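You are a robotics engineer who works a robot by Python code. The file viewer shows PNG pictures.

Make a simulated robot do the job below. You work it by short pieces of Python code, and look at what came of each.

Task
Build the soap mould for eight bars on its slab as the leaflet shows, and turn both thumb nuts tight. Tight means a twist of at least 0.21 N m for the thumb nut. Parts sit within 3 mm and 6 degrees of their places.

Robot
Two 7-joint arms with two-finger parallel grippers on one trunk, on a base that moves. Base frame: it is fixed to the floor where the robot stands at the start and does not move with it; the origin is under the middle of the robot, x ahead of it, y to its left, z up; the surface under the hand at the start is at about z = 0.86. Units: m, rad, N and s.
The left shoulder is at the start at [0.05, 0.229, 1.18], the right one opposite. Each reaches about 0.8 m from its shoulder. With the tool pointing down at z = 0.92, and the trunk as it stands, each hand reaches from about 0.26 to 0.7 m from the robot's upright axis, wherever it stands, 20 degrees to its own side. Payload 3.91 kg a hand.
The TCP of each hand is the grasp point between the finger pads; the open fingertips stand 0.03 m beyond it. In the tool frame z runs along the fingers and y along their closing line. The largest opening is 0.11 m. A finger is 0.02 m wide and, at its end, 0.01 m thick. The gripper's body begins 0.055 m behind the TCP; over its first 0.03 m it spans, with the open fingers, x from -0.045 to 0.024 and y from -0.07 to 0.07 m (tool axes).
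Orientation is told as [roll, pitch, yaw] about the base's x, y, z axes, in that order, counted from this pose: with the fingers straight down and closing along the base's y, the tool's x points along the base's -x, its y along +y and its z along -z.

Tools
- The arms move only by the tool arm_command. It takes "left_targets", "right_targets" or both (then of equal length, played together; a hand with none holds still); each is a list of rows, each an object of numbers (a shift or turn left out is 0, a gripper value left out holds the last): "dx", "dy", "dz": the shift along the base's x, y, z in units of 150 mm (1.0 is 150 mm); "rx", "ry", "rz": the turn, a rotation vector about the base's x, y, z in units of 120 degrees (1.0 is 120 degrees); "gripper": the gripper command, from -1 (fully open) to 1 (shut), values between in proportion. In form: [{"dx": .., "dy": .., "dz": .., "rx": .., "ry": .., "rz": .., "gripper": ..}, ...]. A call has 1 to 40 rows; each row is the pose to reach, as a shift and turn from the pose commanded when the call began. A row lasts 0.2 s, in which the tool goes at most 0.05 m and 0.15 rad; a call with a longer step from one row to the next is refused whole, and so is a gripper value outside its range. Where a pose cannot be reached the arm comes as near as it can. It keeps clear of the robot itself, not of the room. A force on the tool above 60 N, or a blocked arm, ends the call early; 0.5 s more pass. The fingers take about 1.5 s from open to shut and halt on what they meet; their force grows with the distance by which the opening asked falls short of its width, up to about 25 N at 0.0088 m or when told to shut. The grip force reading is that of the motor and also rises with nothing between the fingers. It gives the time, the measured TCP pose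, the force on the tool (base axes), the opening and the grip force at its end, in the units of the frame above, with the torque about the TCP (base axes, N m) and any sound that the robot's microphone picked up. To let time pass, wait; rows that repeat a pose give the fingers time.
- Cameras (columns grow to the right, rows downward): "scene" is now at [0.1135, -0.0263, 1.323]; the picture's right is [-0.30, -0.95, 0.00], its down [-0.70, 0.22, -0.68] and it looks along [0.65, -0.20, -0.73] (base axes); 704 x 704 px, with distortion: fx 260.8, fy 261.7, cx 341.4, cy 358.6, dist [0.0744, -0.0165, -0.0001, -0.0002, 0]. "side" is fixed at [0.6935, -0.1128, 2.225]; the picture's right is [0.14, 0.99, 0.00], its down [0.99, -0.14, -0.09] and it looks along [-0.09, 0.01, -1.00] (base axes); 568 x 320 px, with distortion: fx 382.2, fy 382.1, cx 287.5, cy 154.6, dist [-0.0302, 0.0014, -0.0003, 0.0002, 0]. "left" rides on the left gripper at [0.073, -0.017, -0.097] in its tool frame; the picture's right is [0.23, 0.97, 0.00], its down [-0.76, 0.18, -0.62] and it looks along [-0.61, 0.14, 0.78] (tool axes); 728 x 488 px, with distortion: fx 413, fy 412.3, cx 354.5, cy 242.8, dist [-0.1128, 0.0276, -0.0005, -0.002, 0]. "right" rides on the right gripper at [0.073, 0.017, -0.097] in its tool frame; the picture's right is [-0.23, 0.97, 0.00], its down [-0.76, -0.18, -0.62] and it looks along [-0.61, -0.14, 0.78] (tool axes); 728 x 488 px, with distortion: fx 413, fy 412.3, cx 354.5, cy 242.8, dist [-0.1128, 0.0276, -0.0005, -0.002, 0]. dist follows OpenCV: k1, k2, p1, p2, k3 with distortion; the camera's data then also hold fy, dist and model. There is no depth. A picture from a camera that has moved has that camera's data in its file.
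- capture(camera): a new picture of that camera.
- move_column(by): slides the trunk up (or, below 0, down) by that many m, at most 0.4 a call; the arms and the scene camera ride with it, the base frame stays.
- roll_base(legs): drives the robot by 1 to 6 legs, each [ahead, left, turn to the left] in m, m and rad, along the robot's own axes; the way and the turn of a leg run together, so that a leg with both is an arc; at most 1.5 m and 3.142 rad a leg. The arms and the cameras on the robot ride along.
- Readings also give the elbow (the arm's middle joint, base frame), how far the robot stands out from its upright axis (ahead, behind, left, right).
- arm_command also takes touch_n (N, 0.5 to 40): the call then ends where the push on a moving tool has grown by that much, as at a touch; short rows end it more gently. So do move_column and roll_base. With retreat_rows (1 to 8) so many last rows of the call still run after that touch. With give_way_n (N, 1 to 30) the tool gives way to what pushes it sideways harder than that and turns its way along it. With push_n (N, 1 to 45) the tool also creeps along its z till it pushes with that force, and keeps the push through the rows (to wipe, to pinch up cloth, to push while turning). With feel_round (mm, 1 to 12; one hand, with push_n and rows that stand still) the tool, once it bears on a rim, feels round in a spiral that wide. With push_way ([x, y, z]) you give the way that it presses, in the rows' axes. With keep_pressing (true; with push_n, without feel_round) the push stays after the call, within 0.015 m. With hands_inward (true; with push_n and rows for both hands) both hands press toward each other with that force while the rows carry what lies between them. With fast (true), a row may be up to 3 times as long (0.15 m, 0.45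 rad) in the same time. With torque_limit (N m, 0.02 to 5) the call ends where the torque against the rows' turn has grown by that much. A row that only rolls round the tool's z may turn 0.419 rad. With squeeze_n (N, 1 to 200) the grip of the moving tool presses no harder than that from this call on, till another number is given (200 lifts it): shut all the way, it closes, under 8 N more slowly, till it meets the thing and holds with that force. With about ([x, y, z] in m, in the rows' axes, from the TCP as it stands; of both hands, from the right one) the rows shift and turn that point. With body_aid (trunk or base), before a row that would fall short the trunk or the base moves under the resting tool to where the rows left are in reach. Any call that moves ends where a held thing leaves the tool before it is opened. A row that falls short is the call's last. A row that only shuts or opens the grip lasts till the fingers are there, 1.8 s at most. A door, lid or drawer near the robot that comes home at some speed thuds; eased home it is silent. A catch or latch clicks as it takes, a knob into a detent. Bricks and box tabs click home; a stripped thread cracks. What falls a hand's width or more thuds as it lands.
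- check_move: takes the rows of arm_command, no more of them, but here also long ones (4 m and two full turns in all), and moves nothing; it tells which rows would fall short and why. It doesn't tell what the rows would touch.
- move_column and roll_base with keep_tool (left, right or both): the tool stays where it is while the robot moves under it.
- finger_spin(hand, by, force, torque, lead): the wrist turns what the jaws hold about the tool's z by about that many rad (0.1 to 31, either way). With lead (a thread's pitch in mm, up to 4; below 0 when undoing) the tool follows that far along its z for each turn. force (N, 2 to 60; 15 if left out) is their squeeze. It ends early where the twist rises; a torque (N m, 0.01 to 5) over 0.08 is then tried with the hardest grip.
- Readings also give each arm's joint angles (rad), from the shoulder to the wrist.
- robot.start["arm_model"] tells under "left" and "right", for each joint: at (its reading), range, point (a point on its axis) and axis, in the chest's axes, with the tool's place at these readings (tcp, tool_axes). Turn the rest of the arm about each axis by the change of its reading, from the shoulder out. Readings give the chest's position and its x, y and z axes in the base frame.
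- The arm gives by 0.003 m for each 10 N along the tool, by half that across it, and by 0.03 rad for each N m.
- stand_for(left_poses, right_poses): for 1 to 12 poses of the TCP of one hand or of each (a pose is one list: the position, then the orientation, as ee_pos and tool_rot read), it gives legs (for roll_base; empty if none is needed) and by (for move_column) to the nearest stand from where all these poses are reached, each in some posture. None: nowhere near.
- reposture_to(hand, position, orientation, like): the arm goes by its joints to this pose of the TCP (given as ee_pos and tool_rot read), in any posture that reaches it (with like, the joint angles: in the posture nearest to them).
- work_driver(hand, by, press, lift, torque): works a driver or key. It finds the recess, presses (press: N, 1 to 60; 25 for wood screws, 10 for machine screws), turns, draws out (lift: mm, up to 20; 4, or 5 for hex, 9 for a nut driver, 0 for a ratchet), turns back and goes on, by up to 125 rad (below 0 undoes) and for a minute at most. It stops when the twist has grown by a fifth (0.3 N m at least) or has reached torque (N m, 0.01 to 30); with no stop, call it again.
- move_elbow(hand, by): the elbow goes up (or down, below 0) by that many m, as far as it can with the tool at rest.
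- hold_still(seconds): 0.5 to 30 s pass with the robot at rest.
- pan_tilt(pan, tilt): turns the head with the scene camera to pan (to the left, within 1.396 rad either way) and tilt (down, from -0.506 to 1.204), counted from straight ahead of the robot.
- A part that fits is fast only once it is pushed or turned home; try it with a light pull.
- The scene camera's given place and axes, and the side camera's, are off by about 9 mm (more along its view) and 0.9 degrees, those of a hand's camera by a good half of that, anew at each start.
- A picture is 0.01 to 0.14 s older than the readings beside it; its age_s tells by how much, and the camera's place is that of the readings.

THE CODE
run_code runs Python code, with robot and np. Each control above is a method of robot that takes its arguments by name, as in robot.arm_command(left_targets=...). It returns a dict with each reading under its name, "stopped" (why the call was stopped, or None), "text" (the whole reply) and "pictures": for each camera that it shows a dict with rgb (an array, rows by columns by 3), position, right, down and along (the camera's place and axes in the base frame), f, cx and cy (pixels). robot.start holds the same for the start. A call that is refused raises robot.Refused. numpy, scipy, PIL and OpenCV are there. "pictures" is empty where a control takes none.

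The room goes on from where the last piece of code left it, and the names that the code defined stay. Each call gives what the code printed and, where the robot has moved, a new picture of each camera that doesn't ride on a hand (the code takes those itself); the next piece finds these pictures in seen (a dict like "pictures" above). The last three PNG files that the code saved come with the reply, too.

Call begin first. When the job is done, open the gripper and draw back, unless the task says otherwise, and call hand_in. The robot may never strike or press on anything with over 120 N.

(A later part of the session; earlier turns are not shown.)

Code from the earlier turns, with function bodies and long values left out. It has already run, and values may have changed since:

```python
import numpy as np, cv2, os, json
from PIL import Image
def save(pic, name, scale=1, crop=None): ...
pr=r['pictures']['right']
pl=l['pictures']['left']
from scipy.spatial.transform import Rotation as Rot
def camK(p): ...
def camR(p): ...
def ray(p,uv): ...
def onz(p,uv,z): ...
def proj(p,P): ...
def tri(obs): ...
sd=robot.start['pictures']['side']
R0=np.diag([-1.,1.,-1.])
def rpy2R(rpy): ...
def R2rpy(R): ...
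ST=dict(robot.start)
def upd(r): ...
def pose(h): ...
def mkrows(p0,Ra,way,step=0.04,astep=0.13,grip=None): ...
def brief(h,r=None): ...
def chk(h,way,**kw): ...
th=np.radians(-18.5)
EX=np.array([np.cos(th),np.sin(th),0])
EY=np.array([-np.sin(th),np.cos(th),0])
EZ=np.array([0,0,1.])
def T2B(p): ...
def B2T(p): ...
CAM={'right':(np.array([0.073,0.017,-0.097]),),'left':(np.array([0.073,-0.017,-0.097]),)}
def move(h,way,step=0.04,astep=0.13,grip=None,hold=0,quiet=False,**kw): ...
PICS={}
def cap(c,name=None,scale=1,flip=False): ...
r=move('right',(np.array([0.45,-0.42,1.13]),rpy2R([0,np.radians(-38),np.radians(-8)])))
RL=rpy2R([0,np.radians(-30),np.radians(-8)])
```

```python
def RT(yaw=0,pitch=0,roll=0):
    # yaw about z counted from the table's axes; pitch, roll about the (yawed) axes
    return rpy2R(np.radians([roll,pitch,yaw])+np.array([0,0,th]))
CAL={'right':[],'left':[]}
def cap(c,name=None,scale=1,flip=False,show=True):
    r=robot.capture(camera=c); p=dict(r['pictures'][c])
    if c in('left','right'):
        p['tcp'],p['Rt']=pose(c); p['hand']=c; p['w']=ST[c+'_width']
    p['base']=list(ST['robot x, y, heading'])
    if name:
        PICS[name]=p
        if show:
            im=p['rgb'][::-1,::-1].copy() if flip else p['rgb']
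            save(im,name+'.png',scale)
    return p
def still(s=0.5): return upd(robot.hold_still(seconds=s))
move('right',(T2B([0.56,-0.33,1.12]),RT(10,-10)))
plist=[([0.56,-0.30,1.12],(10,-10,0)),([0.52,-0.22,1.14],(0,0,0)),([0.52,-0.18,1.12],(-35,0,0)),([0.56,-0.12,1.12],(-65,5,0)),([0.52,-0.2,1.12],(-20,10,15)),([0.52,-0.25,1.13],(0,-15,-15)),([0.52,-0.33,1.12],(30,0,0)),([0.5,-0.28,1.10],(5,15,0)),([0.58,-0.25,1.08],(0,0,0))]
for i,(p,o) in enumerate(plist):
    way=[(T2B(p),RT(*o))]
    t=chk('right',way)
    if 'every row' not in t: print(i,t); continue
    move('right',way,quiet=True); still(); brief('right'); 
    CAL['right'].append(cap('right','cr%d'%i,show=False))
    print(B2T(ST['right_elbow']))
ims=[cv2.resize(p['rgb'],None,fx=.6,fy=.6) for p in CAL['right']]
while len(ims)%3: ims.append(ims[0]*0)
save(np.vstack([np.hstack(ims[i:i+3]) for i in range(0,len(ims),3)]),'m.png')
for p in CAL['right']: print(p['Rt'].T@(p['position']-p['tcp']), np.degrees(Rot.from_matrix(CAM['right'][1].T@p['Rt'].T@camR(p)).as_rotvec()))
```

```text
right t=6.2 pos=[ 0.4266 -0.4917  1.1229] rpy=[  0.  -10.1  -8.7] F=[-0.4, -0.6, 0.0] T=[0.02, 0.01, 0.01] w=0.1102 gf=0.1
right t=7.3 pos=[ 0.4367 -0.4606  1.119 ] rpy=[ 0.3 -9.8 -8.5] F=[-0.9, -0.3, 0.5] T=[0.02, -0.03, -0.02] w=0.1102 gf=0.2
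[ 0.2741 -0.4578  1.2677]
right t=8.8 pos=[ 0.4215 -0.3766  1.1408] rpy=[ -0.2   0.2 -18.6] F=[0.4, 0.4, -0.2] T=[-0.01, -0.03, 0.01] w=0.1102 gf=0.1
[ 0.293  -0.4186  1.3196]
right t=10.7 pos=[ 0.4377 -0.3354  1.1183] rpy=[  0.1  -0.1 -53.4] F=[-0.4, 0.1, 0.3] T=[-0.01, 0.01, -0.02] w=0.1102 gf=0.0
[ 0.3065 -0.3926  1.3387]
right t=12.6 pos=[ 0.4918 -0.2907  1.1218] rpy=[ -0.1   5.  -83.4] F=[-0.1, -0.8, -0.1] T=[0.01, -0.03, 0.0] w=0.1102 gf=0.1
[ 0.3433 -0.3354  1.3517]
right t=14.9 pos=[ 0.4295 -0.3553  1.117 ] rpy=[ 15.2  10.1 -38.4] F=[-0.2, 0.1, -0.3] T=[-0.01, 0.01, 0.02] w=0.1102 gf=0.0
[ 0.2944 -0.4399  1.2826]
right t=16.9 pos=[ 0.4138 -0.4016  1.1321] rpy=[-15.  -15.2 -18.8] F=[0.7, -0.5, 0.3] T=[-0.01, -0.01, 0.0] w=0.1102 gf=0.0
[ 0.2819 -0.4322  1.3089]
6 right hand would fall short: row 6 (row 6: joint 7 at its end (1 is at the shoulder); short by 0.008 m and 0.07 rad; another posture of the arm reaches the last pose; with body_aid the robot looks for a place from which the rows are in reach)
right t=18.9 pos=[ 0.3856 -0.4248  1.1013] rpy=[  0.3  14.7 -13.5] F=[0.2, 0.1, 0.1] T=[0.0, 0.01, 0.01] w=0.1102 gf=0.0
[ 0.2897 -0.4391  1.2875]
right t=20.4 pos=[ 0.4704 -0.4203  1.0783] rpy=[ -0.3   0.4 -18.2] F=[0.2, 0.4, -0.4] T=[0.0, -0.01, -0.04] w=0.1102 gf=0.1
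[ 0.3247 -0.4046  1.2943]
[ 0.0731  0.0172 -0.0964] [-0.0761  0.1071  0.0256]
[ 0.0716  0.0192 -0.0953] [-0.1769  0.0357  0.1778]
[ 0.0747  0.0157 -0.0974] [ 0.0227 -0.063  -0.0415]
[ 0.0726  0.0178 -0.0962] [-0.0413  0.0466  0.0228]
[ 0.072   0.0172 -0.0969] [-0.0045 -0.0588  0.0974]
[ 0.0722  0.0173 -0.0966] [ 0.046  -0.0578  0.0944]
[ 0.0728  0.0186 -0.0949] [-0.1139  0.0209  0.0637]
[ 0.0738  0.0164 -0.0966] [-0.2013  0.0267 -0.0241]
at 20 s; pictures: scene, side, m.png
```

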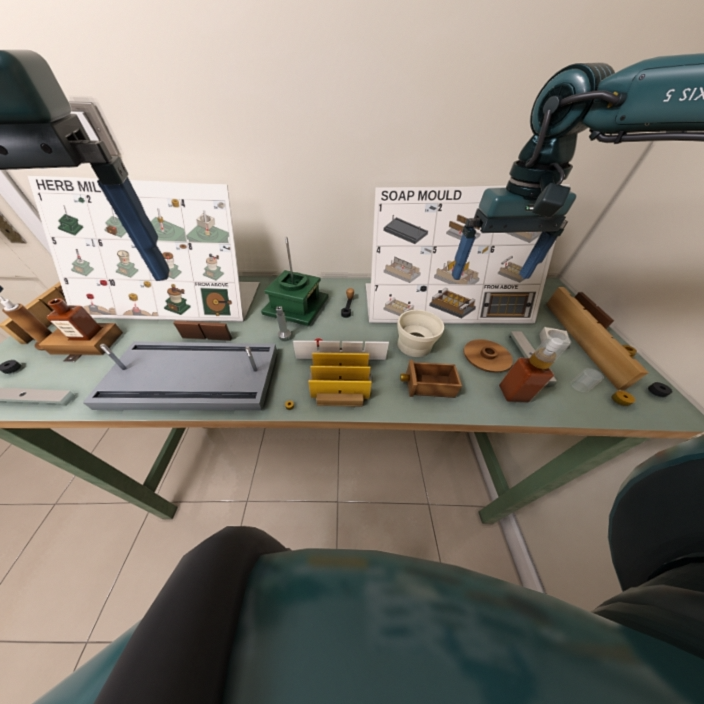

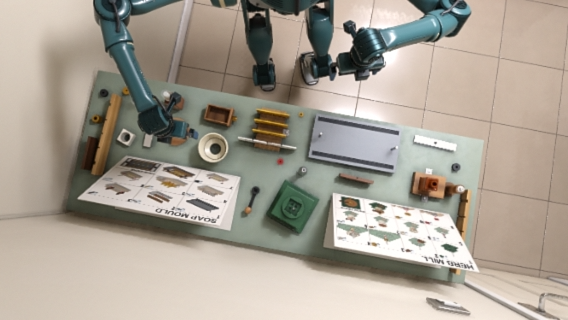

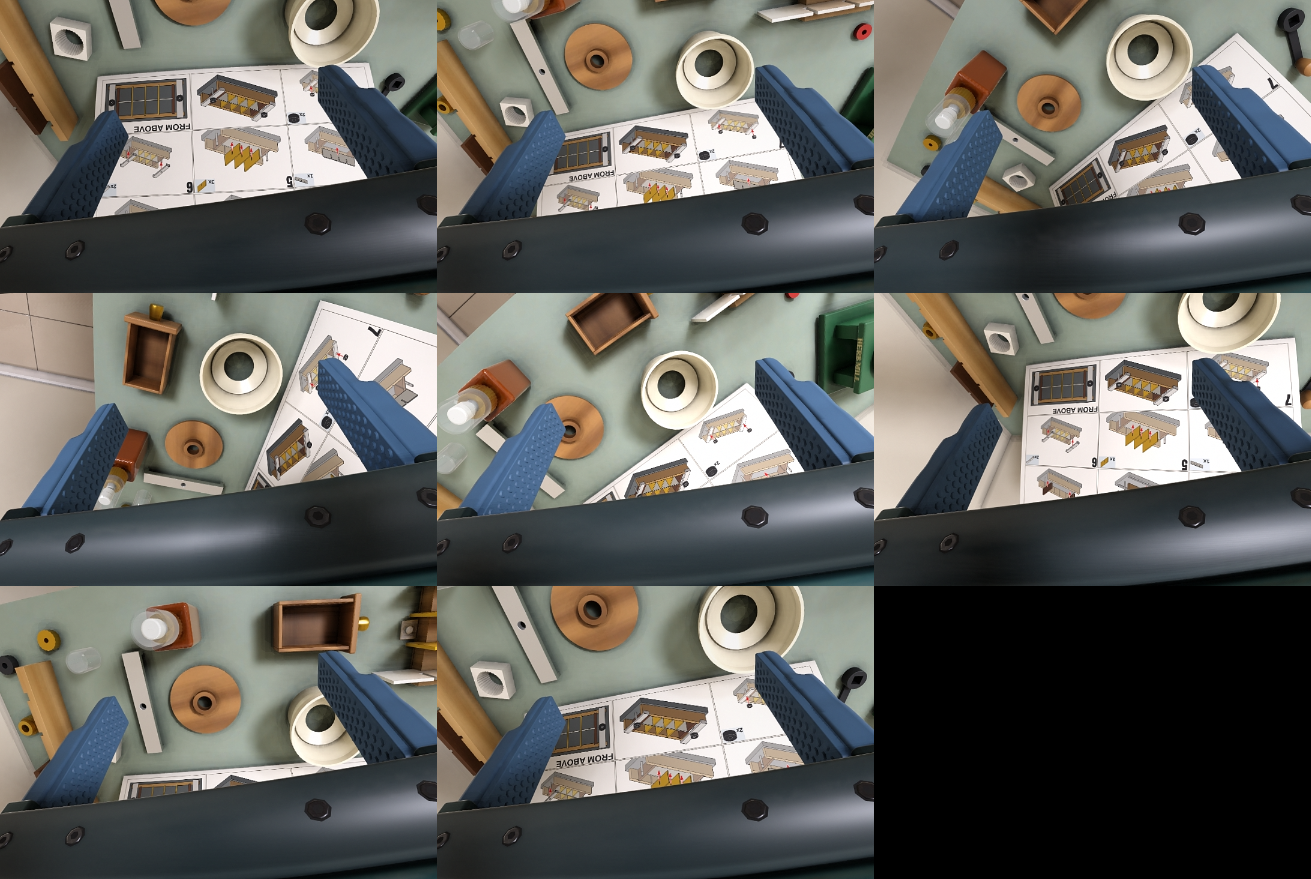

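```python
from scipy.optimize import least_squares
from scipy.sparse import lil_matrix
def handmask(h):
    m=np.full((488,728),255,np.uint8)
    if h=='right':
        poly=[(0,370),(40,350),(165,178),(198,178),(220,225),(165,355),(560,298),(595,285),(525,170),(525,105),(575,103),(600,135),(640,140),(728,225),(728,488),(0,488)]
    else:
        poly=[(0,270),(45,255),(110,170),(170,130),(210,132),(212,190),(145,298),(530,360),(478,245),(498,200),(530,202),(620,330),(728,380),(728,488),(0,488)]
    cv2.fillPoly(m,[np.array(poly,np.int32)],0); return m
sift=cv2.SIFT_create(contrastThreshold=0.02)
def feats(p):
    if 'kp' not in p:
        g=cv2.cvtColor(p['rgb'],cv2.COLOR_RGB2GRAY)
        k,d=sift.detectAndCompute(g,handmask(p['hand']))
        p['kp']=np.array([q.pt for q in k])-0.25;p['des']=d
    return p['kp'],p['des']
def pairs(P,gate=0.006):
    out=[]
    bf=cv2.BFMatcher()
    for i in range(len(P)):
        for j in range(i+1,len(P)):
            ki,di=feats(P[i]);kj,dj=feats(P[j])
            ms=[a for a,b in bf.knnMatch(di,dj,k=2) if a.distance<0.7*b.distance]
            if len(ms)<6: continue
            a=ki[[m.queryIdx for m in ms]];b=kj[[m.trainIdx for m in ms]]
            va=ray(P[i],a);vb=ray(P[j],b);n=np.cross(va,vb);nn=np.linalg.norm(n,axis=1)
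            d=np.abs(n@(np.array(P[j]['position'])-P[i]['position']))/nn
            ok=(d<gate)&(nn>0.05)
            if ok.sum()>=5: out.append((i,j,va[ok]@camR(P[i]),vb[ok]@camR(P[j])))
    return out
def epi(poses,PP):
    res=[]
    for i,j,a,b in PP:
        (oi,Ri),(oj,Rj)=poses[i],poses[j]
        va=a@Ri.T;vb=b@Rj.T;t=oj-oi
        e=np.einsum('ij,ij->i',np.cross(va,vb),np.tile(t,(len(a),1)))
        den=np.sqrt((np.cross(vb,t)**2).sum(1)+(np.cross(va,t)**2).sum(1))
        res.append(e/den*413)
    return np.concatenate(res)
def calib(P,mode,free=False):
    PP=pairs(P); h=P[0]['hand']
    def poses(x):
        out=[]
        for k,p in enumerate(P):
            if mode=='cam': o,R=np.array(p['position']),camR(p)
            else: o,R=p['tcp']+p['Rt']@CAM[h][0],p['Rt']@CAM[h][1]
            o=o+R@x[:3]; R=R@Rot.from_rotvec(x[3:6]).as_matrix()
            if free:
                y=x[6+6*k:12+6*k]; o=o+y[:3]; R=Rot.from_rotvec(y[3:]).as_matrix()@R
            out.append((o,R))
        return out
    def f(x):
        r=epi(poses(x),PP)
        pri=np.r_[x[:3]/0.005,x[3:6]/0.01]*0.3
        if free: pri=np.r_[pri,(x[6:].reshape(-1,6)/np.array([.0007]*3+[.002]*3)).ravel()*0.3]
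        return np.r_[r,pri]
    s=least_squares(f,np.zeros(6+(6*len(P) if free else 0)),loss='soft_l1',f_scale=0.4,x_scale=0.001)
    r=epi(poses(s.x),PP)
    print(mode,free,len(r),'med px',np.median(np.abs(r)).round(3),'before',np.median(np.abs(epi(poses(s.x*0),PP))).round(3),'t mm',s.x[:3]*1000,'rot deg',np.degrees(s.x[3:6]))
    if free: print((s.x[6:].reshape(-1,6)*np.array([1000]*3+[57.3]*3)).round(2))
    return s.x
Pr=CAL['right']+[PICS['leaf3']]
for k in('leaf1','leaf2','leaf3'): PICS[k]['hand']='right'
Pr=CAL['right']
x1=calib(Pr,'cam');x2=calib(Pr,'tcp');x3=calib(Pr,'cam',True)
```

```text
cam False 1032 med px 0.363 before 1.524 t mm [4.7218 1.7168 7.9274] rot deg [ 0.1518 -1.1159  0.0953]
tcp False 1032 med px 0.57 before 1.961 t mm [-3.7824  6.6966  8.4768] rot deg [-0.1208 -0.0052 -1.0809]
cam True 1032 med px 0.197 before 1.524 t mm [-4.7665  3.885  -3.2264] rot deg [-0.0665 -0.2943 -0.6005]
[[ 0.24 -1.08 -0.03  0.03 -0.07 -0.01]
 [-2.59  1.23  0.29 -0.02 -0.1   0.06]
 [ 2.39 -1.3  -0.34  0.1   0.19 -0.06]
 [-0.37  0.47 -1.62 -0.03  0.05 -0.01]
 [-1.84 -0.27  0.83  0.5  -0.15  0.01]
 [ 2.78  0.41  0.21 -0.17  0.02 -0.3 ]
 [ 5.69  2.78  2.88 -0.33  1.79  0.01]
 [-2.11 -1.08 -1.95  0.23 -0.56  0.32]]
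at 20 s; pictures: none, as the robot has not moved
```

```python
def tracks(P,gate=0.006):
    bf=cv2.BFMatcher(); par={}
    def find(a):
        while par.setdefault(a,a)!=a: a=par[a]
        return a
    for i in range(len(P)):
        for j in range(i+1,len(P)):
            ki,di=feats(P[i]);kj,dj=feats(P[j])
            ms=[a for a,b in bf.knnMatch(di,dj,k=2) if a.distance<0.75*b.distance]
            if len(ms)<8: continue
            qi=np.array([m.queryIdx for m in ms]);ti=np.array([m.trainIdx for m in ms])
            va=ray(P[i],ki[qi]);vb=ray(P[j],kj[ti]);n=np.cross(va,vb);nn=np.linalg.norm(n,axis=1)
            d=np.abs(n@(np.array(P[j]['position'])-P[i]['position']))/nn
            ok=(d<gate)
            for a,b in zip(qi[ok],ti[ok]):
                A=(i,tuple(ki[a].round(2)));B=(j,tuple(kj[b].round(2)))
                par[find(A)]=find(B)
    G={}
    for a in list(par): G.setdefault(find(a),[]).append(a)
    T=[]
    for g in G.values():
        if len(g)>=3 and len({a[0] for a in g})==len(g):
            X,e=tri([(P[i],uv) for i,uv in g])
            if max(e)<0.006 and 0.84<X[2]<1.2: T.append((X,g))
    return T
def BA(P,mode='cam',free=True,sp=0.0007,sr=0.002,T=None,verbose=True):
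    T=T or tracks(P); h=P[0]['hand']; n=len(P)
    ci=np.array([i for X,g in T for i,uv in g]);ti=np.array([k for k,(X,g) in enumerate(T) for _ in g])
    b=np.array([ray(P[i],uv)[0]@camR(P[i]) for X,g in T for i,uv in g])
    wt=np.ones(len(ci))
    def poses(x):
        O=[];RR=[]
        for k,p in enumerate(P):
            if mode=='cam': o,R=np.array(p['position']),camR(p)
            else: o,R=p['tcp']+p['Rt']@CAM[h][0],p['Rt']@CAM[h][1]
            o=o+R@x[:3]; R=R@Rot.from_rotvec(x[3:6]).as_matrix()
            if free:
                y=x[6+6*k:12+6*k]; o=o+y[:3]; R=Rot.from_rotvec(y[3:]).as_matrix()@R
            O.append(o);RR.append(R)
        return np.array(O),np.array(RR)
    def resid(x):
        O,RR=poses(x)
        v=np.einsum('nij,nj->ni',RR[ci],b);o=O[ci]
        M=(np.eye(3)[None]-v[:,:,None]*v[:,None,:])*wt[:,None,None]
        A=np.zeros((len(T),3,3));B=np.zeros((len(T),3))
        np.add.at(A,ti,M);np.add.at(B,ti,np.einsum('nij,nj->ni',M,o))
        X=np.linalg.solve(A+1e-12*np.eye(3),B[...,None])[...,0]
        c=np.einsum('nji,nj->ni',RR[ci],X[ti]-o)
        return (c[:,:2]/c[:,2:]-b[:,:2]/b[:,2:])*413,X
    def f(x):
        r=(resid(x)[0]*np.sqrt(wt)[:,None]).ravel()/0.4
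        pri=np.r_[x[:3]/0.005,x[3:6]/0.01]
        if free: pri=np.r_[pri,(x[6:].reshape(-1,6)/np.array([sp]*3+[sr]*3)).ravel()]
        return np.r_[r,pri]
    x=np.zeros(6+(6*n if free else 0))
    for it in range(5):
        x=least_squares(f,x,x_scale=0.001,max_nfev=10).x
        e=np.linalg.norm(resid(x)[0],axis=1); wt=1/(1+(e/max(0.6,np.median(e)*2))**2)**2
    s=least_squares(f,x,x_scale=0.001,max_nfev=3);C=np.linalg.inv(s.jac.T@s.jac)
    print(mode,free,len(T),'tracks; obs',np.bincount(ci),'med px',np.median(e).round(3),'t mm',x[:3]*1000,'rot deg',np.degrees(x[3:6]),'sd',np.sqrt(np.diag(C))[:6]*np.array([1000]*3+[57.3]*3))
    if free and verbose: print((x[6:].reshape(-1,6)*np.array([1000]*3+[57.3]*3)).round(2))
    return x,resid(x)[1]
Tr=tracks(Pr)
for m in('cam','tcp'):
    for fr in(False,True): x,X=BA(Pr,m,fr,T=Tr)
```

```text
cam False 112 tracks; obs [64 87 51 17 34 64 27 73] med px 0.311 t mm [6.1614 1.6086 9.3037] rot deg [ 0.1788 -1.2349  0.1121] sd [0.4049 0.3647 0.2458 0.0464 0.0519 0.0424]
cam True 112 tracks; obs [64 87 51 17 34 64 27 73] med px 0.158 t mm [0.9904 1.872  8.8018] rot deg [-0.0168 -0.6607 -0.2627] sd [1.4458 1.2905 1.736  0.1702 0.1891 0.2438]
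[[-0.11 -0.15 -0.16 -0.03  0.02 -0.03]
 [-0.66 -0.14  0.26 -0.02  0.02  0.03]
 [ 0.82 -0.51 -0.56  0.   -0.08 -0.01]
 [-0.55  0.29 -0.08  0.04  0.09  0.01]
 [ 0.06  0.12  0.19  0.05 -0.05 -0.06]
 [ 0.37  0.33  0.25 -0.02 -0.    0.04]
 [-0.41 -0.21 -0.01 -0.04  0.06  0.04]
 [ 0.49  0.28  0.11  0.02 -0.05 -0.03]]
tcp False 112 tracks; obs [64 87 51 17 34 64 27 73] med px 0.515 t mm [-5.7422  5.381  10.1838] rot deg [-0.1424  0.3889 -0.6804] sd [0.3911 0.3337 0.2383 0.0451 0.05   0.035 ]
tcp True 112 tracks; obs [64 87 51 17 34 64 27 73] med px 0.159 t mm [-1.3224  1.3071  8.7155] rot deg [-0.1808 -0.4687 -0.4626] sd [1.463  1.3064 1.747  0.1705 0.19   0.2444]
[[-0.06 -0.14 -0.18 -0.02  0.03  0.03]
 [ 0.67  0.61 -0.41  0.07 -0.1   0.01]
 [-0.62 -0.03  0.1  -0.01  0.09 -0.05]
 [ 0.13  0.08 -0.11  0.02 -0.02  0.05]
 [-0.05 -0.28  0.39  0.   -0.04 -0.09]
 [ 0.37 -0.03  0.03  0.03 -0.04 -0.02]
 [-0.54  0.05 -0.28  0.01  0.1   0.08]
 [ 0.09 -0.26  0.45 -0.09 -0.03  0.  ]]
at 20 s; pictures: none, as the robot has not moved
```

```python
def cap(c,name=None,scale=1,flip=False,show=True):
    r=robot.capture(camera=c); p=dict(r['pictures'][c])
    if c in('left','right'):
        p['tcp'],p['Rt']=pose(c); p['hand']=c; p['w']=ST[c+'_width']; p['q']=list(ST[c+'_joint angles'])
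    p['base']=list(ST['robot x, y, heading']); p['chest']=(np.array(ST['chest position']),np.array(ST['chest axes']))
    if name:
        PICS[name]=p
        if show:
            im=p['rgb'][::-1,::-1].copy() if flip else p['rgb']
            save(im,name+'.png',scale)
    return p
def g_of(w): return float(np.clip(1-2*w/0.11,-1,1))
def grip(h,w,quiet=False,**kw):
    r=upd(robot.arm_command(**{h+'_targets':[dict(gripper=g_of(w))]},**kw))
    if not quiet: brief(h,r)
    return r
FING={'right':[],'left':[]}
for w in(0.11,0.07,0.035,0.0):
    r=upd(robot.arm_command(left_targets=[dict(gripper=g_of(w))],right_targets=[dict(gripper=g_of(w))])); still()
    for h in('right','left'):
        FING[h].append(cap(h)); brief(h)
for h in FING:
    ims=[p['rgb'] for p in FING[h]]
    save(np.vstack([np.hstack(ims[:2]),np.hstack(ims[2:])]),'f'+h+'.png')
```

```text
right t=21.1 pos=[ 0.4703 -0.4202  1.0783] rpy=[ -0.3   0.4 -18.2] F=[0.0, -0.1, -0.2] T=[-0.04, -0.03, -0.01] w=0.1102 gf=0.0
left t=21.1 pos=[0.4001 0.1225 1.2019] rpy=[-0.1  0.   0. ] F=[-0.3, 0.7, 0.0] T=[0.01, -0.02, 0.0] w=0.1102 gf=0.1
right t=22.6 pos=[ 0.4703 -0.4202  1.0783] rpy=[ -0.3   0.4 -18.2] F=[0.6, 0.1, 0.6] T=[0.04, -0.02, 0.01] w=0.0702 gf=0.0
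left t=22.6 pos=[0.4001 0.1225 1.2019] rpy=[-0.1  0.   0. ] F=[0.1, 0.6, -0.7] T=[-0.03, -0.02, -0.03] w=0.0699 gf=0.0
right t=23.9 pos=[ 0.4703 -0.4202  1.0783] rpy=[ -0.3   0.4 -18.2] F=[-0.5, -0.4, -0.2] T=[-0.02, 0.01, 0.03] w=0.0351 gf=0.1
left t=23.9 pos=[0.4001 0.1225 1.2019] rpy=[-0.1  0.   0. ] F=[0.0, -0.1, -0.2] T=[0.01, -0.01, 0.0] w=0.0351 gf=0.0
right t=25.2 pos=[ 0.4703 -0.4202  1.0783] rpy=[ -0.3   0.4 -18.2] F=[0.1, -0.2, 0.3] T=[0.04, 0.01, -0.03] w=0.0 gf=19.2
left t=25.2 pos=[0.4001 0.1225 1.2019] rpy=[-0.1  0.   0. ] F=[-1.5, 1.1, 0.2] T=[0.04, -0.01, -0.03] w=0.0 gf=19.6
at 25 s; pictures: scene, side, fright.png, fleft.png
```

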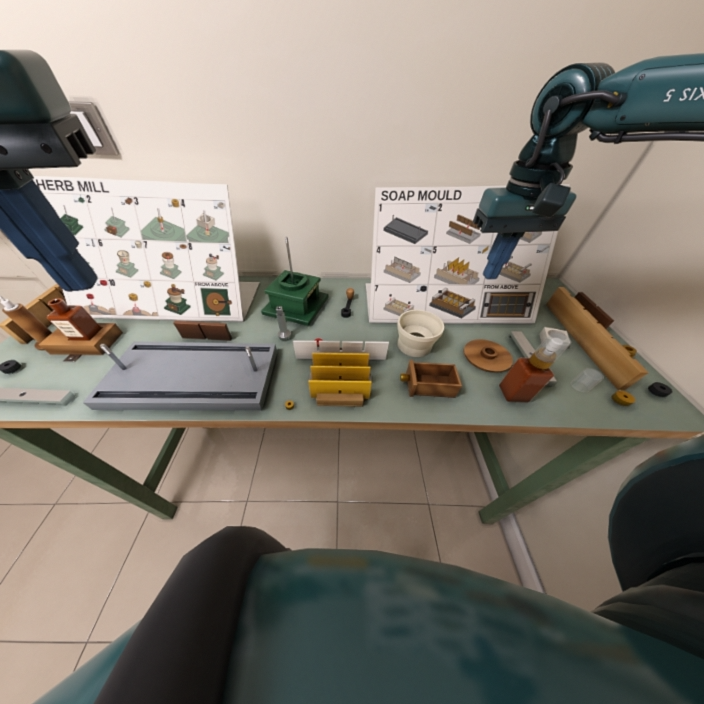

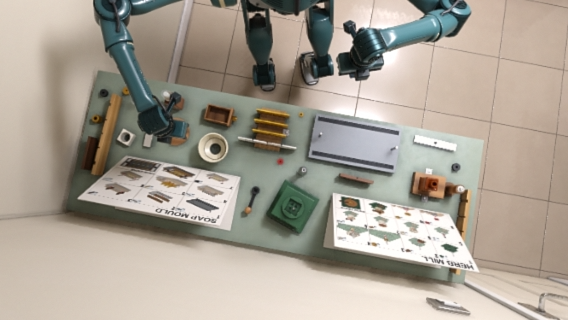

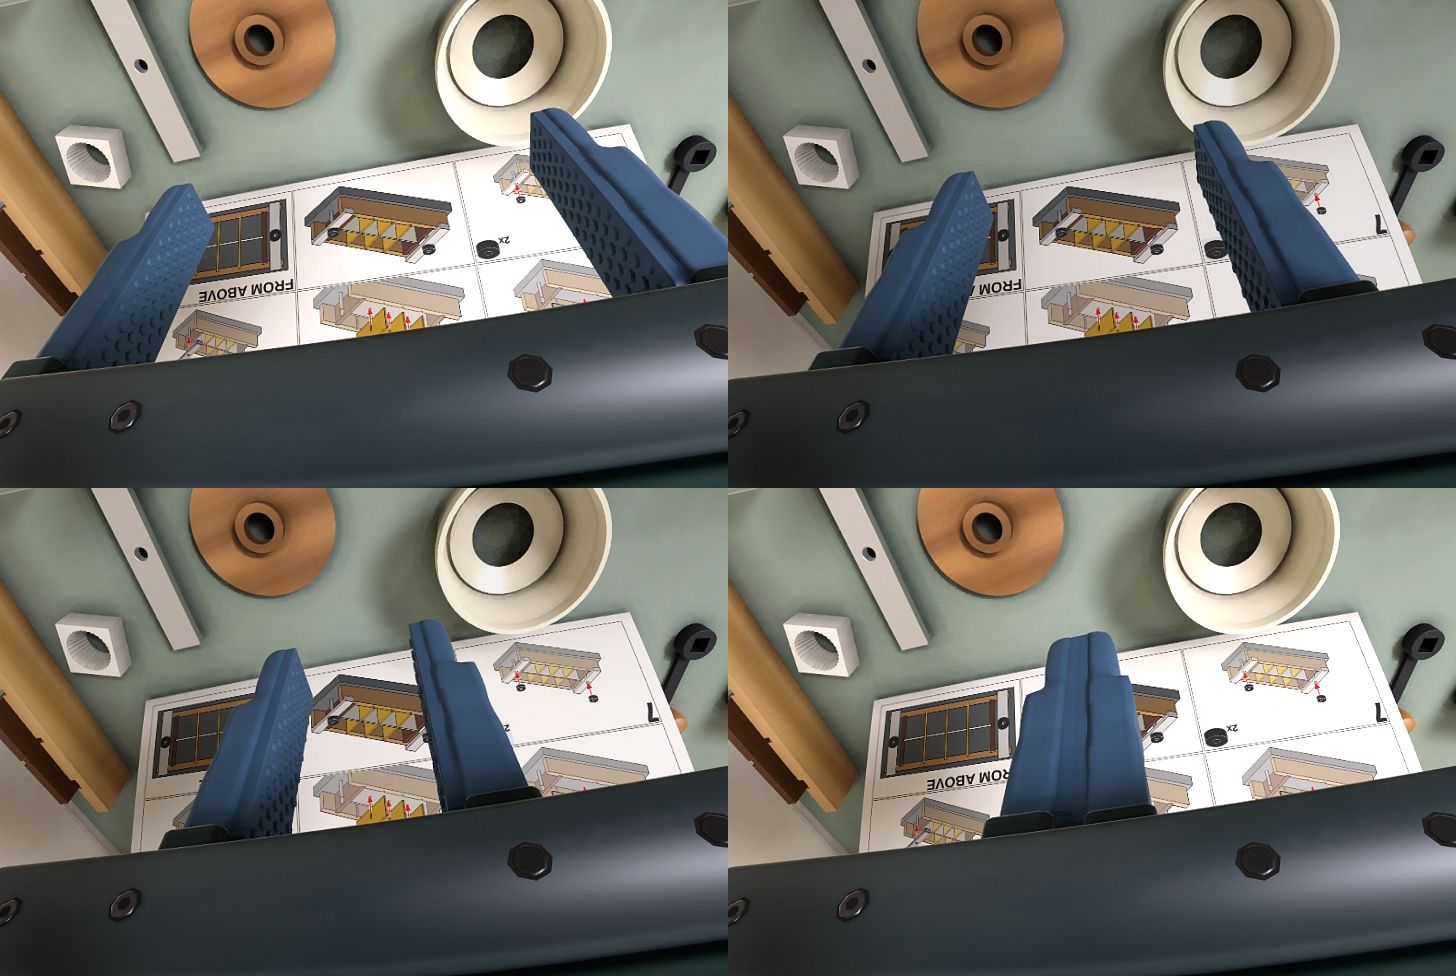

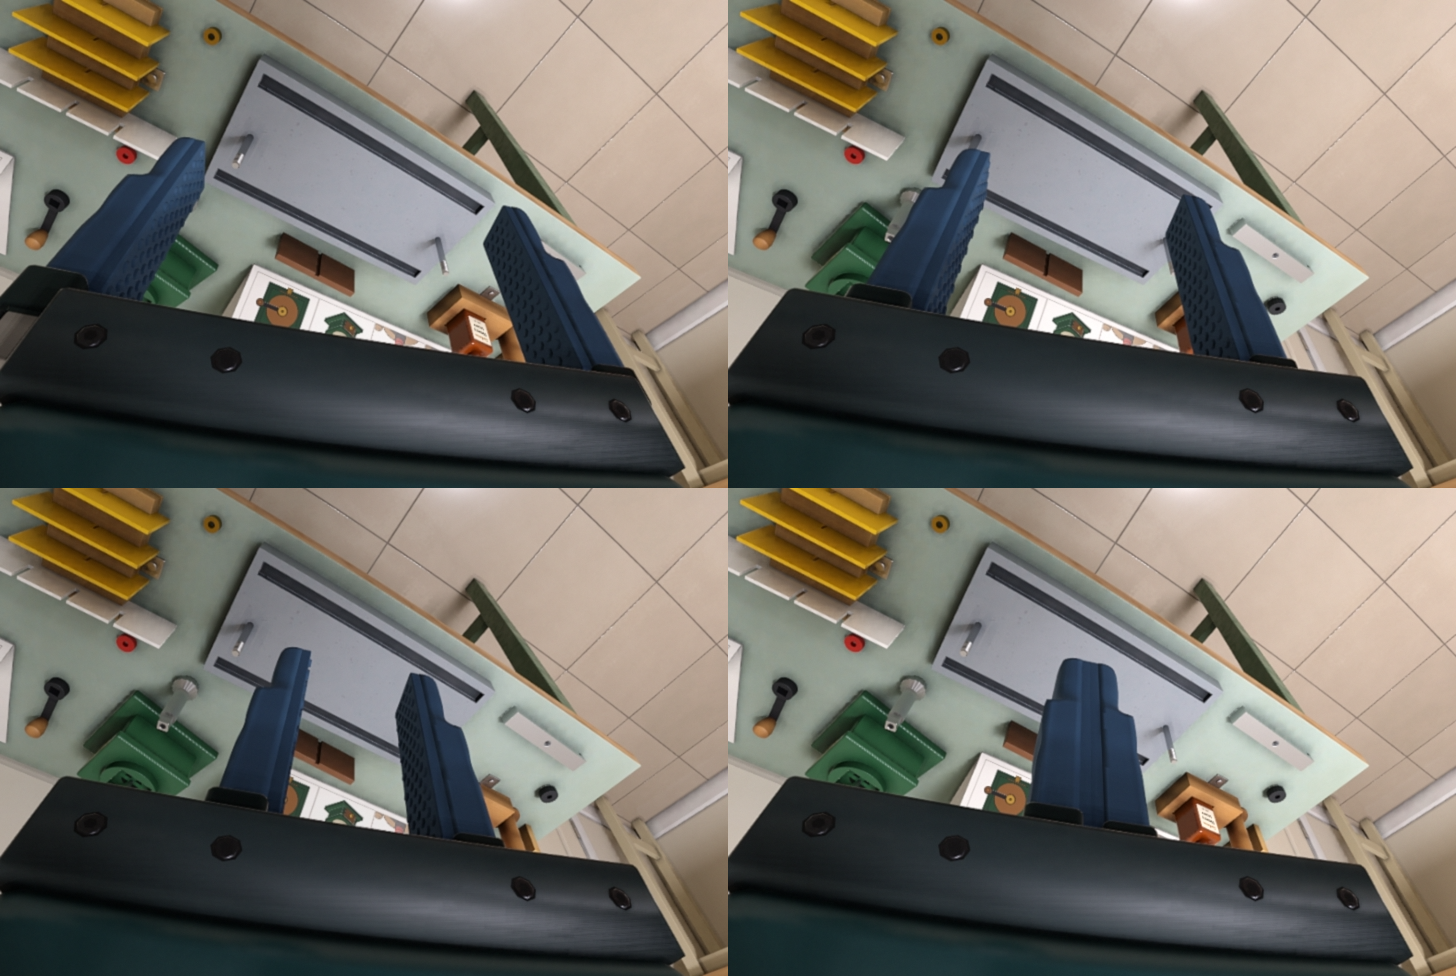

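```python
from PIL import ImageDraw
def zoom(p,c,half=(40,40),s=8,marks=None,gamma=1.0,grid=10):
    im=p['rgb'] if isinstance(p,dict) else p
    if np.isscalar(half): half=(half,half)
    x0=int(c[0]-half[0]);y0=int(c[1]-half[1]);W=2*half[0];H=2*half[1]
    M=np.array([[s,0,-(x0-0.5)*s-0.5],[0,s,-(y0-0.5)*s-0.5]],float)
    z=cv2.warpAffine(im,M,(int(W*s),int(H*s)),flags=cv2.INTER_CUBIC)
    if gamma!=1: z=(255*(z/255.)**gamma).astype(np.uint8)
    I=Image.fromarray(z);d=ImageDraw.Draw(I)
    for u in range(-(-x0//grid)*grid,x0+W,grid):
        X=(u-x0+0.5)*s;d.line([(X,0),(X,8)],fill=(255,0,0));d.text((X+2,8),str(u),fill=(255,0,0))
    for v in range(-(-y0//grid)*grid,y0+H,grid):
        Y=(v-y0+0.5)*s;d.line([(0,Y),(8,Y)],fill=(255,0,0));d.text((9,Y-5),str(v),fill=(255,0,0))
    for u in range(-(-x0//grid)*grid,x0+W,grid):
        for v in range(-(-y0//grid)*grid,y0+H,grid):
            X=(u-x0+0.5)*s;Y=(v-y0+0.5)*s;d.point([(X,Y),(X-1,Y),(X,Y-1),(X-1,Y-1)],fill=(255,0,255))
    if marks is not None:
        for m in np.array(marks).reshape(-1,2):
            X=(m[0]-x0+0.5)*s;Y=(m[1]-y0+0.5)*s
            d.line([(X-6,Y),(X+6,Y)],fill=(0,255,0));d.line([(X,Y-6),(X,Y+6)],fill=(0,255,0))
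    return np.array(I)
CAMN={'right':(np.array([0.073,0.017,-0.097]),None),'left':(np.array([0.073,-0.017,-0.097]),None)}
def orth(M): U,S,Vt=np.linalg.svd(M); return U@Vt
CAMN['right']=(CAMN['right'][0],orth(np.mean([p['Rt'].T@camR(p) for p in CAL['right']],0)))
Mm=np.diag([1,-1,1.]); CAMN['left']=(CAMN['left'][0],Mm@CAMN['right'][1]@np.diag([-1,1,1.]))
print(CAMN, CAM['left'][1])
def toolcam(h,x=np.zeros(6)):
    o,R=CAMN[h]; R2=R@Rot.from_rotvec(x[3:6]).as_matrix()
    return dict(position=o+R@x[:3],right=R2[:,0],down=R2[:,1],along=R2[:,2],f=413.,fy=412.3,cx=354.5,cy=242.8,dist=pr['dist'])
xr=np.r_[np.array([0,1.6,8.8])/1000,np.radians([-0.1,-0.55,-0.36])]
for h,xx in(('right',xr),('left',np.zeros(6))):
    c=toolcam(h,xx);rows=[]
    for p in FING[h][:2]:
        row=[]
        for sg in(-1,1):
            m=proj(c,[[a,sg*p['w']/2,0.03] for a in(-0.01,0.01)])
            row.append(zoom(p,m.mean(0),(40,40),7,m,0.7))
        rows.append(np.hstack(row))
    save(np.vstack(rows),'z'+h+'.png')
```

```text
{'right': (array([ 0.073,  0.017, -0.097]), array([[-0.2262, -0.7619, -0.6069],
       [ 0.9741, -0.1768, -0.1412],
       [ 0.0003, -0.6231,  0.7821]])), 'left': (array([ 0.073, -0.017, -0.097]), array([[ 0.2262, -0.7619, -0.6069],
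       [ 0.9741,  0.1768,  0.1412],
       [-0.0003, -0.6231,  0.7821]]))} [[ 0.2293 -0.7597 -0.6085]
 [ 0.9734  0.18    0.1421]
 [ 0.0015 -0.6249  0.7807]]
at 25 s; pictures: zright.png, zleft.png
```

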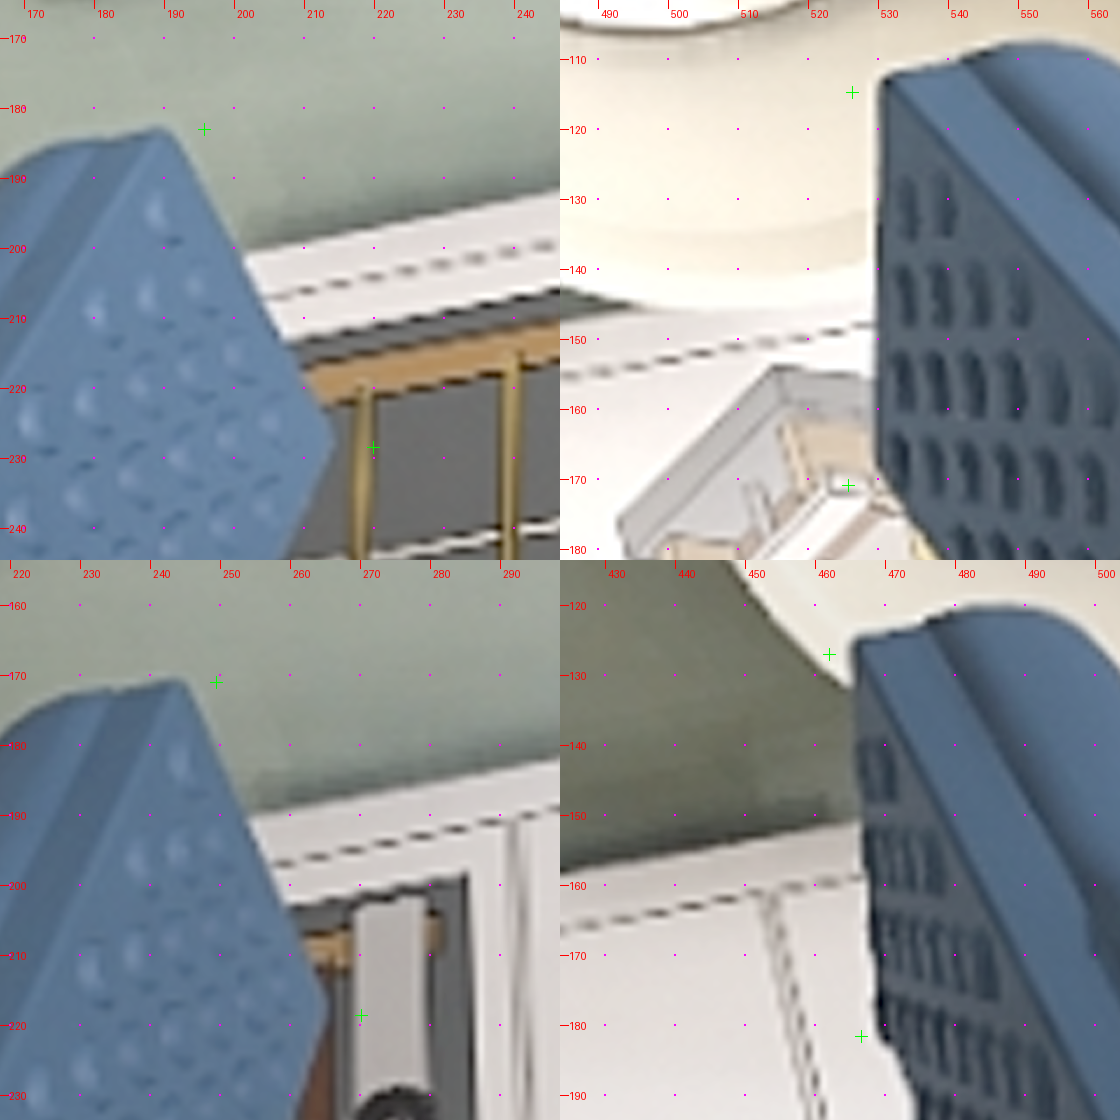

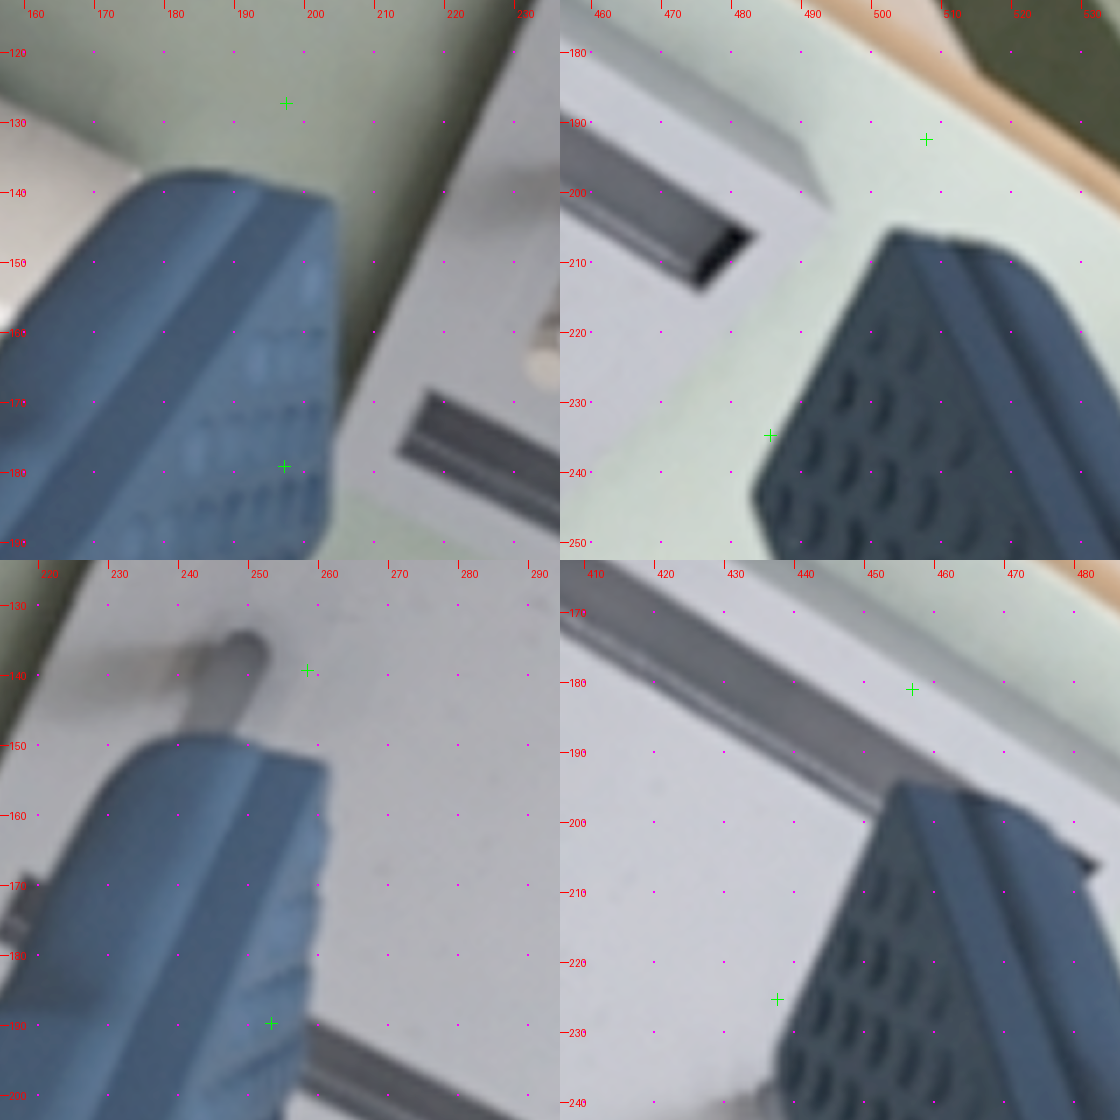

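```python
upd(robot.arm_command(left_targets=[dict(gripper=-1)],right_targets=[dict(gripper=-1)]))
move('right',(np.array([0.40,-0.22,1.16]),rpy2R([0,0,0])))
print(ST['right_elbow'],ST['stands out'])
r=upd(robot.roll_base(legs=[[0,0,float(th)]])); print(r['text'])
print(B2T(ST['right_elbow']))
```

```text
right t=28.8 pos=[ 0.4007 -0.2208  1.1596] rpy=[-0.3 -0.2 -0.2] F=[0.1, 1.1, 0.2] T=[0.0, -0.02, 0.06] w=0.1098 gf=0.1
[0.1892, -0.4331, 1.3639] [0.448, 0.295, 0.447, 0.508]
clock: 30.3
left_ee_pos: [0.4162, -0.0106, 1.2004]
left_tool_rot: [0.0, 0.0, -0.319]
left_wrist_force: [0.6, 0.5, -0.3]
left_torque: [0.0, 0.02, -0.03]
left_width: 0.11
left_gripper_force: 0.1
left_joint angles: [1.878, 0.571, -1.267, 1.752, -1.204, 1.969, -1.843]
left_elbow: [0.4102, 0.265, 1.2679]
right_ee_pos: [0.3096, -0.3357, 1.1597]
right_tool_rot: [-0.001, -0.005, -0.321]
right_wrist_force: [1.2, -0.2, -0.9]
right_torque: [-0.03, -0.04, -0.03]
right_width: 0.1098
right_gripper_force: 0.1
right_joint angles: [-0.593, 2.365, 0.89, 1.892, -0.939, 1.477, -2.293]
right_elbow: [0.0427, -0.4738, 1.3662]
trunk travel left (down, up): [-0.401, 0.102]
robot x, y, heading: [0.0001, -0.0019, -0.324]
stands out: [0.449, 0.295, 0.448, 0.508]
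chest position: [0.0017, 0.0008, 1.1811]
chest axes: [[0.9486, -0.3166, -0.0001], [0.3166, 0.9486, -0.0003], [0.0002, 0.0003, 1.0]]
head pan, tilt: [-0.302, 0.822]
[ 0.1908 -0.4358  1.3662]
at 30 s; pictures: scene, side
```

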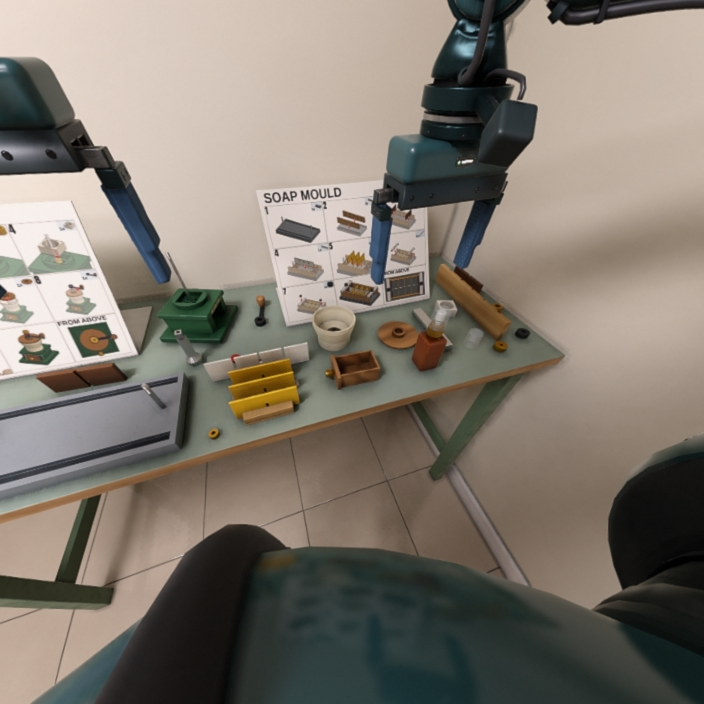

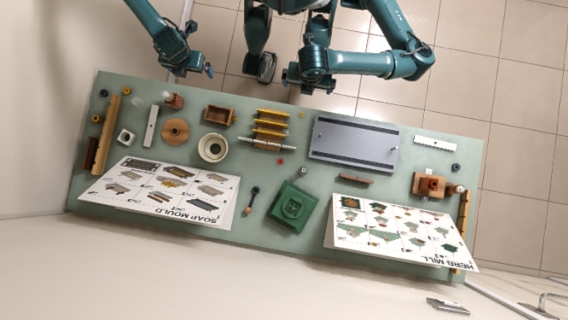

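```python
import time
class Trk:
    def __init__(s,h): s.h=h; s.seg=0; s.reset()
    def reset(s):
        s.p,s.R=pose(s.h); s.vp=0.7**2; s.vr=0.07**2; s.cp,s.cR=s.p.copy(),s.R.copy(); s.seg+=1; s.last=s.p.copy(); s.lastc=None
    def step(s,d,dR):
        s.p=s.p+d; s.R=dR@s.R; s.cp=s.cp+d; s.cR=dR@s.cR
        L=np.linalg.norm(d)+0.1*Rot.from_matrix(dR).magnitude()
        s.vp+=(0.03+2.0*L)**2; s.vr+=(0.005+0.5*L)**2
    def meas(s,p,R):
        k=s.vp/(s.vp+0.7**2); s.p=s.p+k*(p-s.p); s.vp*=1-k
        k=s.vr/(s.vr+0.07**2); s.R=Rot.from_rotvec(k*Rot.from_matrix(R@s.R.T).as_rotvec()).as_matrix()@s.R; s.vr*=1-k
    def read(s):
        p,R=pose(s.h)
        if np.linalg.norm(p-s.p)>0.0045 or Rot.from_matrix(R@s.R.T).magnitude()>0.02:
            print('  [trk %s reset, off by'%s.h,((p-s.p)*1000).round(1),np.degrees(Rot.from_matrix(R@s.R.T).as_rotvec()).round(2),']'); s.reset(); return
        if np.linalg.norm(p-s.last)>0.00035: s.meas(p,R); s.last=p
TK={h:Trk(h) for h in('left','right')}
def brief(h,r=None):
    t=TK[h]; e=np.degrees(R2rpy(t.R)-np.array([0,0,th])); e[2]=(e[2]+180)%360-180
    F=np.array(ST[h+'_wrist_force']);Tq=np.array(ST[h+'_torque'])
    s=f"{h} t={ST['clock']} T={B2T(t.p)} read-est={(B2T(pose(h)[0]-t.p)*1000).round(1)} ypr={e[::-1].round(1)} F={B2T(F).round(1)} Tq={B2T(Tq).round(2)} w={ST[h+'_width']} gf={ST[h+'_gripper_force']}"
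    if r is not None:
        if r.get('stopped'): s+=' STOPPED: '+str(r['stopped'])
        for ln in r['text'].split('\n'):
            if any(k in ln.lower() for k in('sound','heard','click','thud','short','micro')): s+=' | '+ln
    print(s)
def chk(h,way,**kw):
    if isinstance(way,tuple): way=[way]
    rows=mkrows(TK[h].p,TK[h].R,way,step=0.1,astep=0.3)
    return robot.check_move(**{h+'_targets':rows})['text']
def move(h,way,step=0.04,astep=0.13,grip=None,hold=2,quiet=False,check=True,free=True,**kw):
    if isinstance(way,tuple): way=[way]
    t=TK[h]
    way=[(np.array(p,float),t.R if R is None else R) for p,R in way]
    rows=mkrows(t.p,t.R,way,step,astep,grip)
    rows+= [dict(rows[-1]) for _ in range(hold)]
    if len(rows)>40: raise ValueError('too many rows %d'%len(rows))
    if check:
        c=robot.check_move(**{h+'_targets':rows})['text']
        if 'every row is in reach' not in c: raise RuntimeError(c)
    r=upd(robot.arm_command(**{h+'_targets':rows},**kw))
    if r.get('stopped'): t.reset()
    else:
        t.step(way[-1][0]-t.p,way[-1][1]@t.R.T)
        if free: t.read()
    if not quiet or r.get('stopped'): brief(h,r)
    return r
def rel(h,d,**kw): return move(h,(TK[h].p+T2B(d),None),**kw)
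def cap(c,name=None,scale=1,flip=False,show=True,free=True):
    r=robot.capture(camera=c); p=dict(r['pictures'][c])
    if c in('left','right'):
        t=TK[c]
        p['tcp'],p['Rt']=pose(c); p['hand']=c; p['w']=ST[c+'_width']; p['q']=list(ST[c+'_joint angles'])
        Rc=camR(p)@CAMN[c][1].T; pc=np.array(p['position'])-Rc@CAMN[c][0]
        p['ctcp'],p['cRt']=pc,Rc
        if free and (t.lastc is None or np.linalg.norm(pc-t.lastc)>0.00035) and np.linalg.norm(pc-t.p)<0.0045: t.meas(pc,Rc); t.lastc=pc
        p['etcp'],p['eRt']=t.p.copy(),t.R.copy(); p['chain']=(t.seg,t.cp.copy(),t.cR.copy())
    p['base']=list(ST['robot x, y, heading'])
    if name:
        PICS[name]=p
        if show:
            im=p['rgb'][::-1,::-1].copy() if flip else p['rgb']
            save(im,name+'.png',scale)
    return p
upd(robot.pan_tilt(pan=0,tilt=0.85))
move('left',(T2B([0.36,0.25,1.2]),RT(0)))
CAL['right2']=[]
plist=[([0.56,-0.30,1.12],(10,-10,0)),([0.62,-0.26,1.08],(0,0,0)),([0.58,-0.16,1.10],(-35,-5,0)),([0.62,-0.12,1.12],(-65,5,0)),([0.58,-0.2,1.12],(-20,5,20)),([0.54,-0.25,1.13],(0,-20,-20)),([0.58,-0.36,1.10],(35,-5,0)),([0.50,-0.26,1.08],(10,-25,0)),([0.62,-0.27,1.04],(10,-5,0)),([0.58,-0.27,1.2],(10,0,0))]
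for i,(p,o) in enumerate(plist):
    try: move('right',(T2B(p),RT(*o)))
    except RuntimeError as e: print(i,e); continue
    CAL['right2'].append(cap('right'))
def mosaic(P,name='m.png',f=.6,n=3):
    ims=[cv2.resize(p['rgb'],None,fx=f,fy=f,interpolation=cv2.INTER_AREA) for p in P]
    while len(ims)%n: ims.append(ims[0]*0)
    save(np.vstack([np.hstack(ims[i:i+n]) for i in range(0,len(ims),n)]),name)
mosaic(CAL['right2'])
for p in CAL['right2']: print((p['tcp']-p['chain'][1])*1000,(p['ctcp']-p['chain'][1])*1000,np.degrees(Rot.from_matrix(p['chain'][2].T@p['Rt']).as_rotvec()).round(2),np.degrees(Rot.from_matrix(p['chain'][2].T@p['cRt']).as_rotvec()).round(2))
```

```text
left t=32.9 T=[0.3595 0.2503 1.1999] read-est=[-0.4  0.3 -0.1] ypr=[ 0.1 -0.  -0.1] F=[-0.4 -0.3 -0.3] Tq=[-0.03  0.04 -0.03] w=0.11 gf=0.0
right t=34.5 T=[ 0.5602 -0.3015  1.121 ] read-est=[ 0.1 -1.1  0.7] ypr=[ 10.1 -10.    0. ] F=[ 0.3 -0.2 -0.4] Tq=[ 0.04  0.01 -0.02] w=0.1098 gf=0.0
1 right hand would fall short: row 2, 3, 4, 5 (row 2: joint 1, 2 at its end (1 is at the shoulder); short by 0.007 m and 0.017 rad; another posture of the arm reaches the last pose; with body_aid the robot looks for a place from which the rows are in reach)
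2 right hand would fall short: row 5, 6, 7, 8, 9 (row 5: joint 1, 2 at its end (1 is at the shoulder); short by 0.019 m and 0.105 rad; another posture of the arm reaches the last pose; with body_aid the robot looks for a place from which the rows are in reach)
3 right hand would fall short: row 4, 5, 6, 7, 8, 9, 10, 11, 12, 13 (row 4: joint 1, 2 at its end (1 is at the shoulder); short by 0.003 m and 0.017 rad; another posture of the arm reaches the last pose; with body_aid the robot looks for a place from which the rows are in reach)
right t=36.2 T=[ 0.5802 -0.2003  1.1192] read-est=[ 0.4 -0.5 -1.3] ypr=[-20.2   5.1  19.9] F=[0.1 0.6 0. ] Tq=[-0.01  0.01 -0.03] w=0.1098 gf=0.2
right t=38.1 T=[ 0.54   -0.25    1.1301] read-est=[-0.   0.   0.3] ypr=[  0.3 -20.1 -20.1] F=[ 0.2 -0.2  0.8] Tq=[-0.04  0.01  0.02] w=0.1098 gf=0.1
6 right hand would fall short: row 5, 6, 7, 8, 9 (row 5: joint 1, 7 at its end (1 is at the shoulder); short by 0.008 m and 0.052 rad; another posture of the arm reaches the last pose; with body_aid the robot looks for a place from which the rows are in reach)
right t=39.5 T=[ 0.5001 -0.2598  1.0798] read-est=[ 0.1  0.6 -0.4] ypr=[  9.9 -25.    0. ] F=[-0.5 -0.2  0.7] Tq=[-0.01 -0.    0.01] w=0.1098 gf=0.1
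8 right hand would fall short: row 4, 5, 6 (row 4: joint 1, 2 at its end (1 is at the shoulder); short by 0.02 m and 0.052 rad; another posture of the arm reaches the last pose; with body_aid the robot looks for a place from which the rows are in reach)
9 right hand would fall short: row 4, 5, 6 (row 4: joint 2 at its end (1 is at the shoulder); short by 0.018 m and 0.052 rad; another posture of the arm reaches the last pose; with body_aid the robot looks for a place from which the rows are in reach)
[-0.4698 -2.5123  1.7   ] [ 0.7896 -0.3742  2.2335] [-0.01 -0.03 -0.08] [-0.11 -0.   -0.15]
[ 0.4511 -2.0627 -0.6499] [ 1.1455 -0.8487  0.1212] [ 0.04 -0.02  0.21] [-0.02 -0.1   0.26]
[ 0.433  -1.2595  0.8832] [ 1.0893 -1.3899  0.3598] [ 0.01 -0.3  -0.19] [ 0.08 -0.22 -0.03]
[ 1.0694 -0.5884 -0.0473] [ 1.627  -1.6764  0.3338] [ 0.04 -0.25  0.09] [ 0.03 -0.2   0.16]
at 39 s; pictures: scene, side, m.png
```

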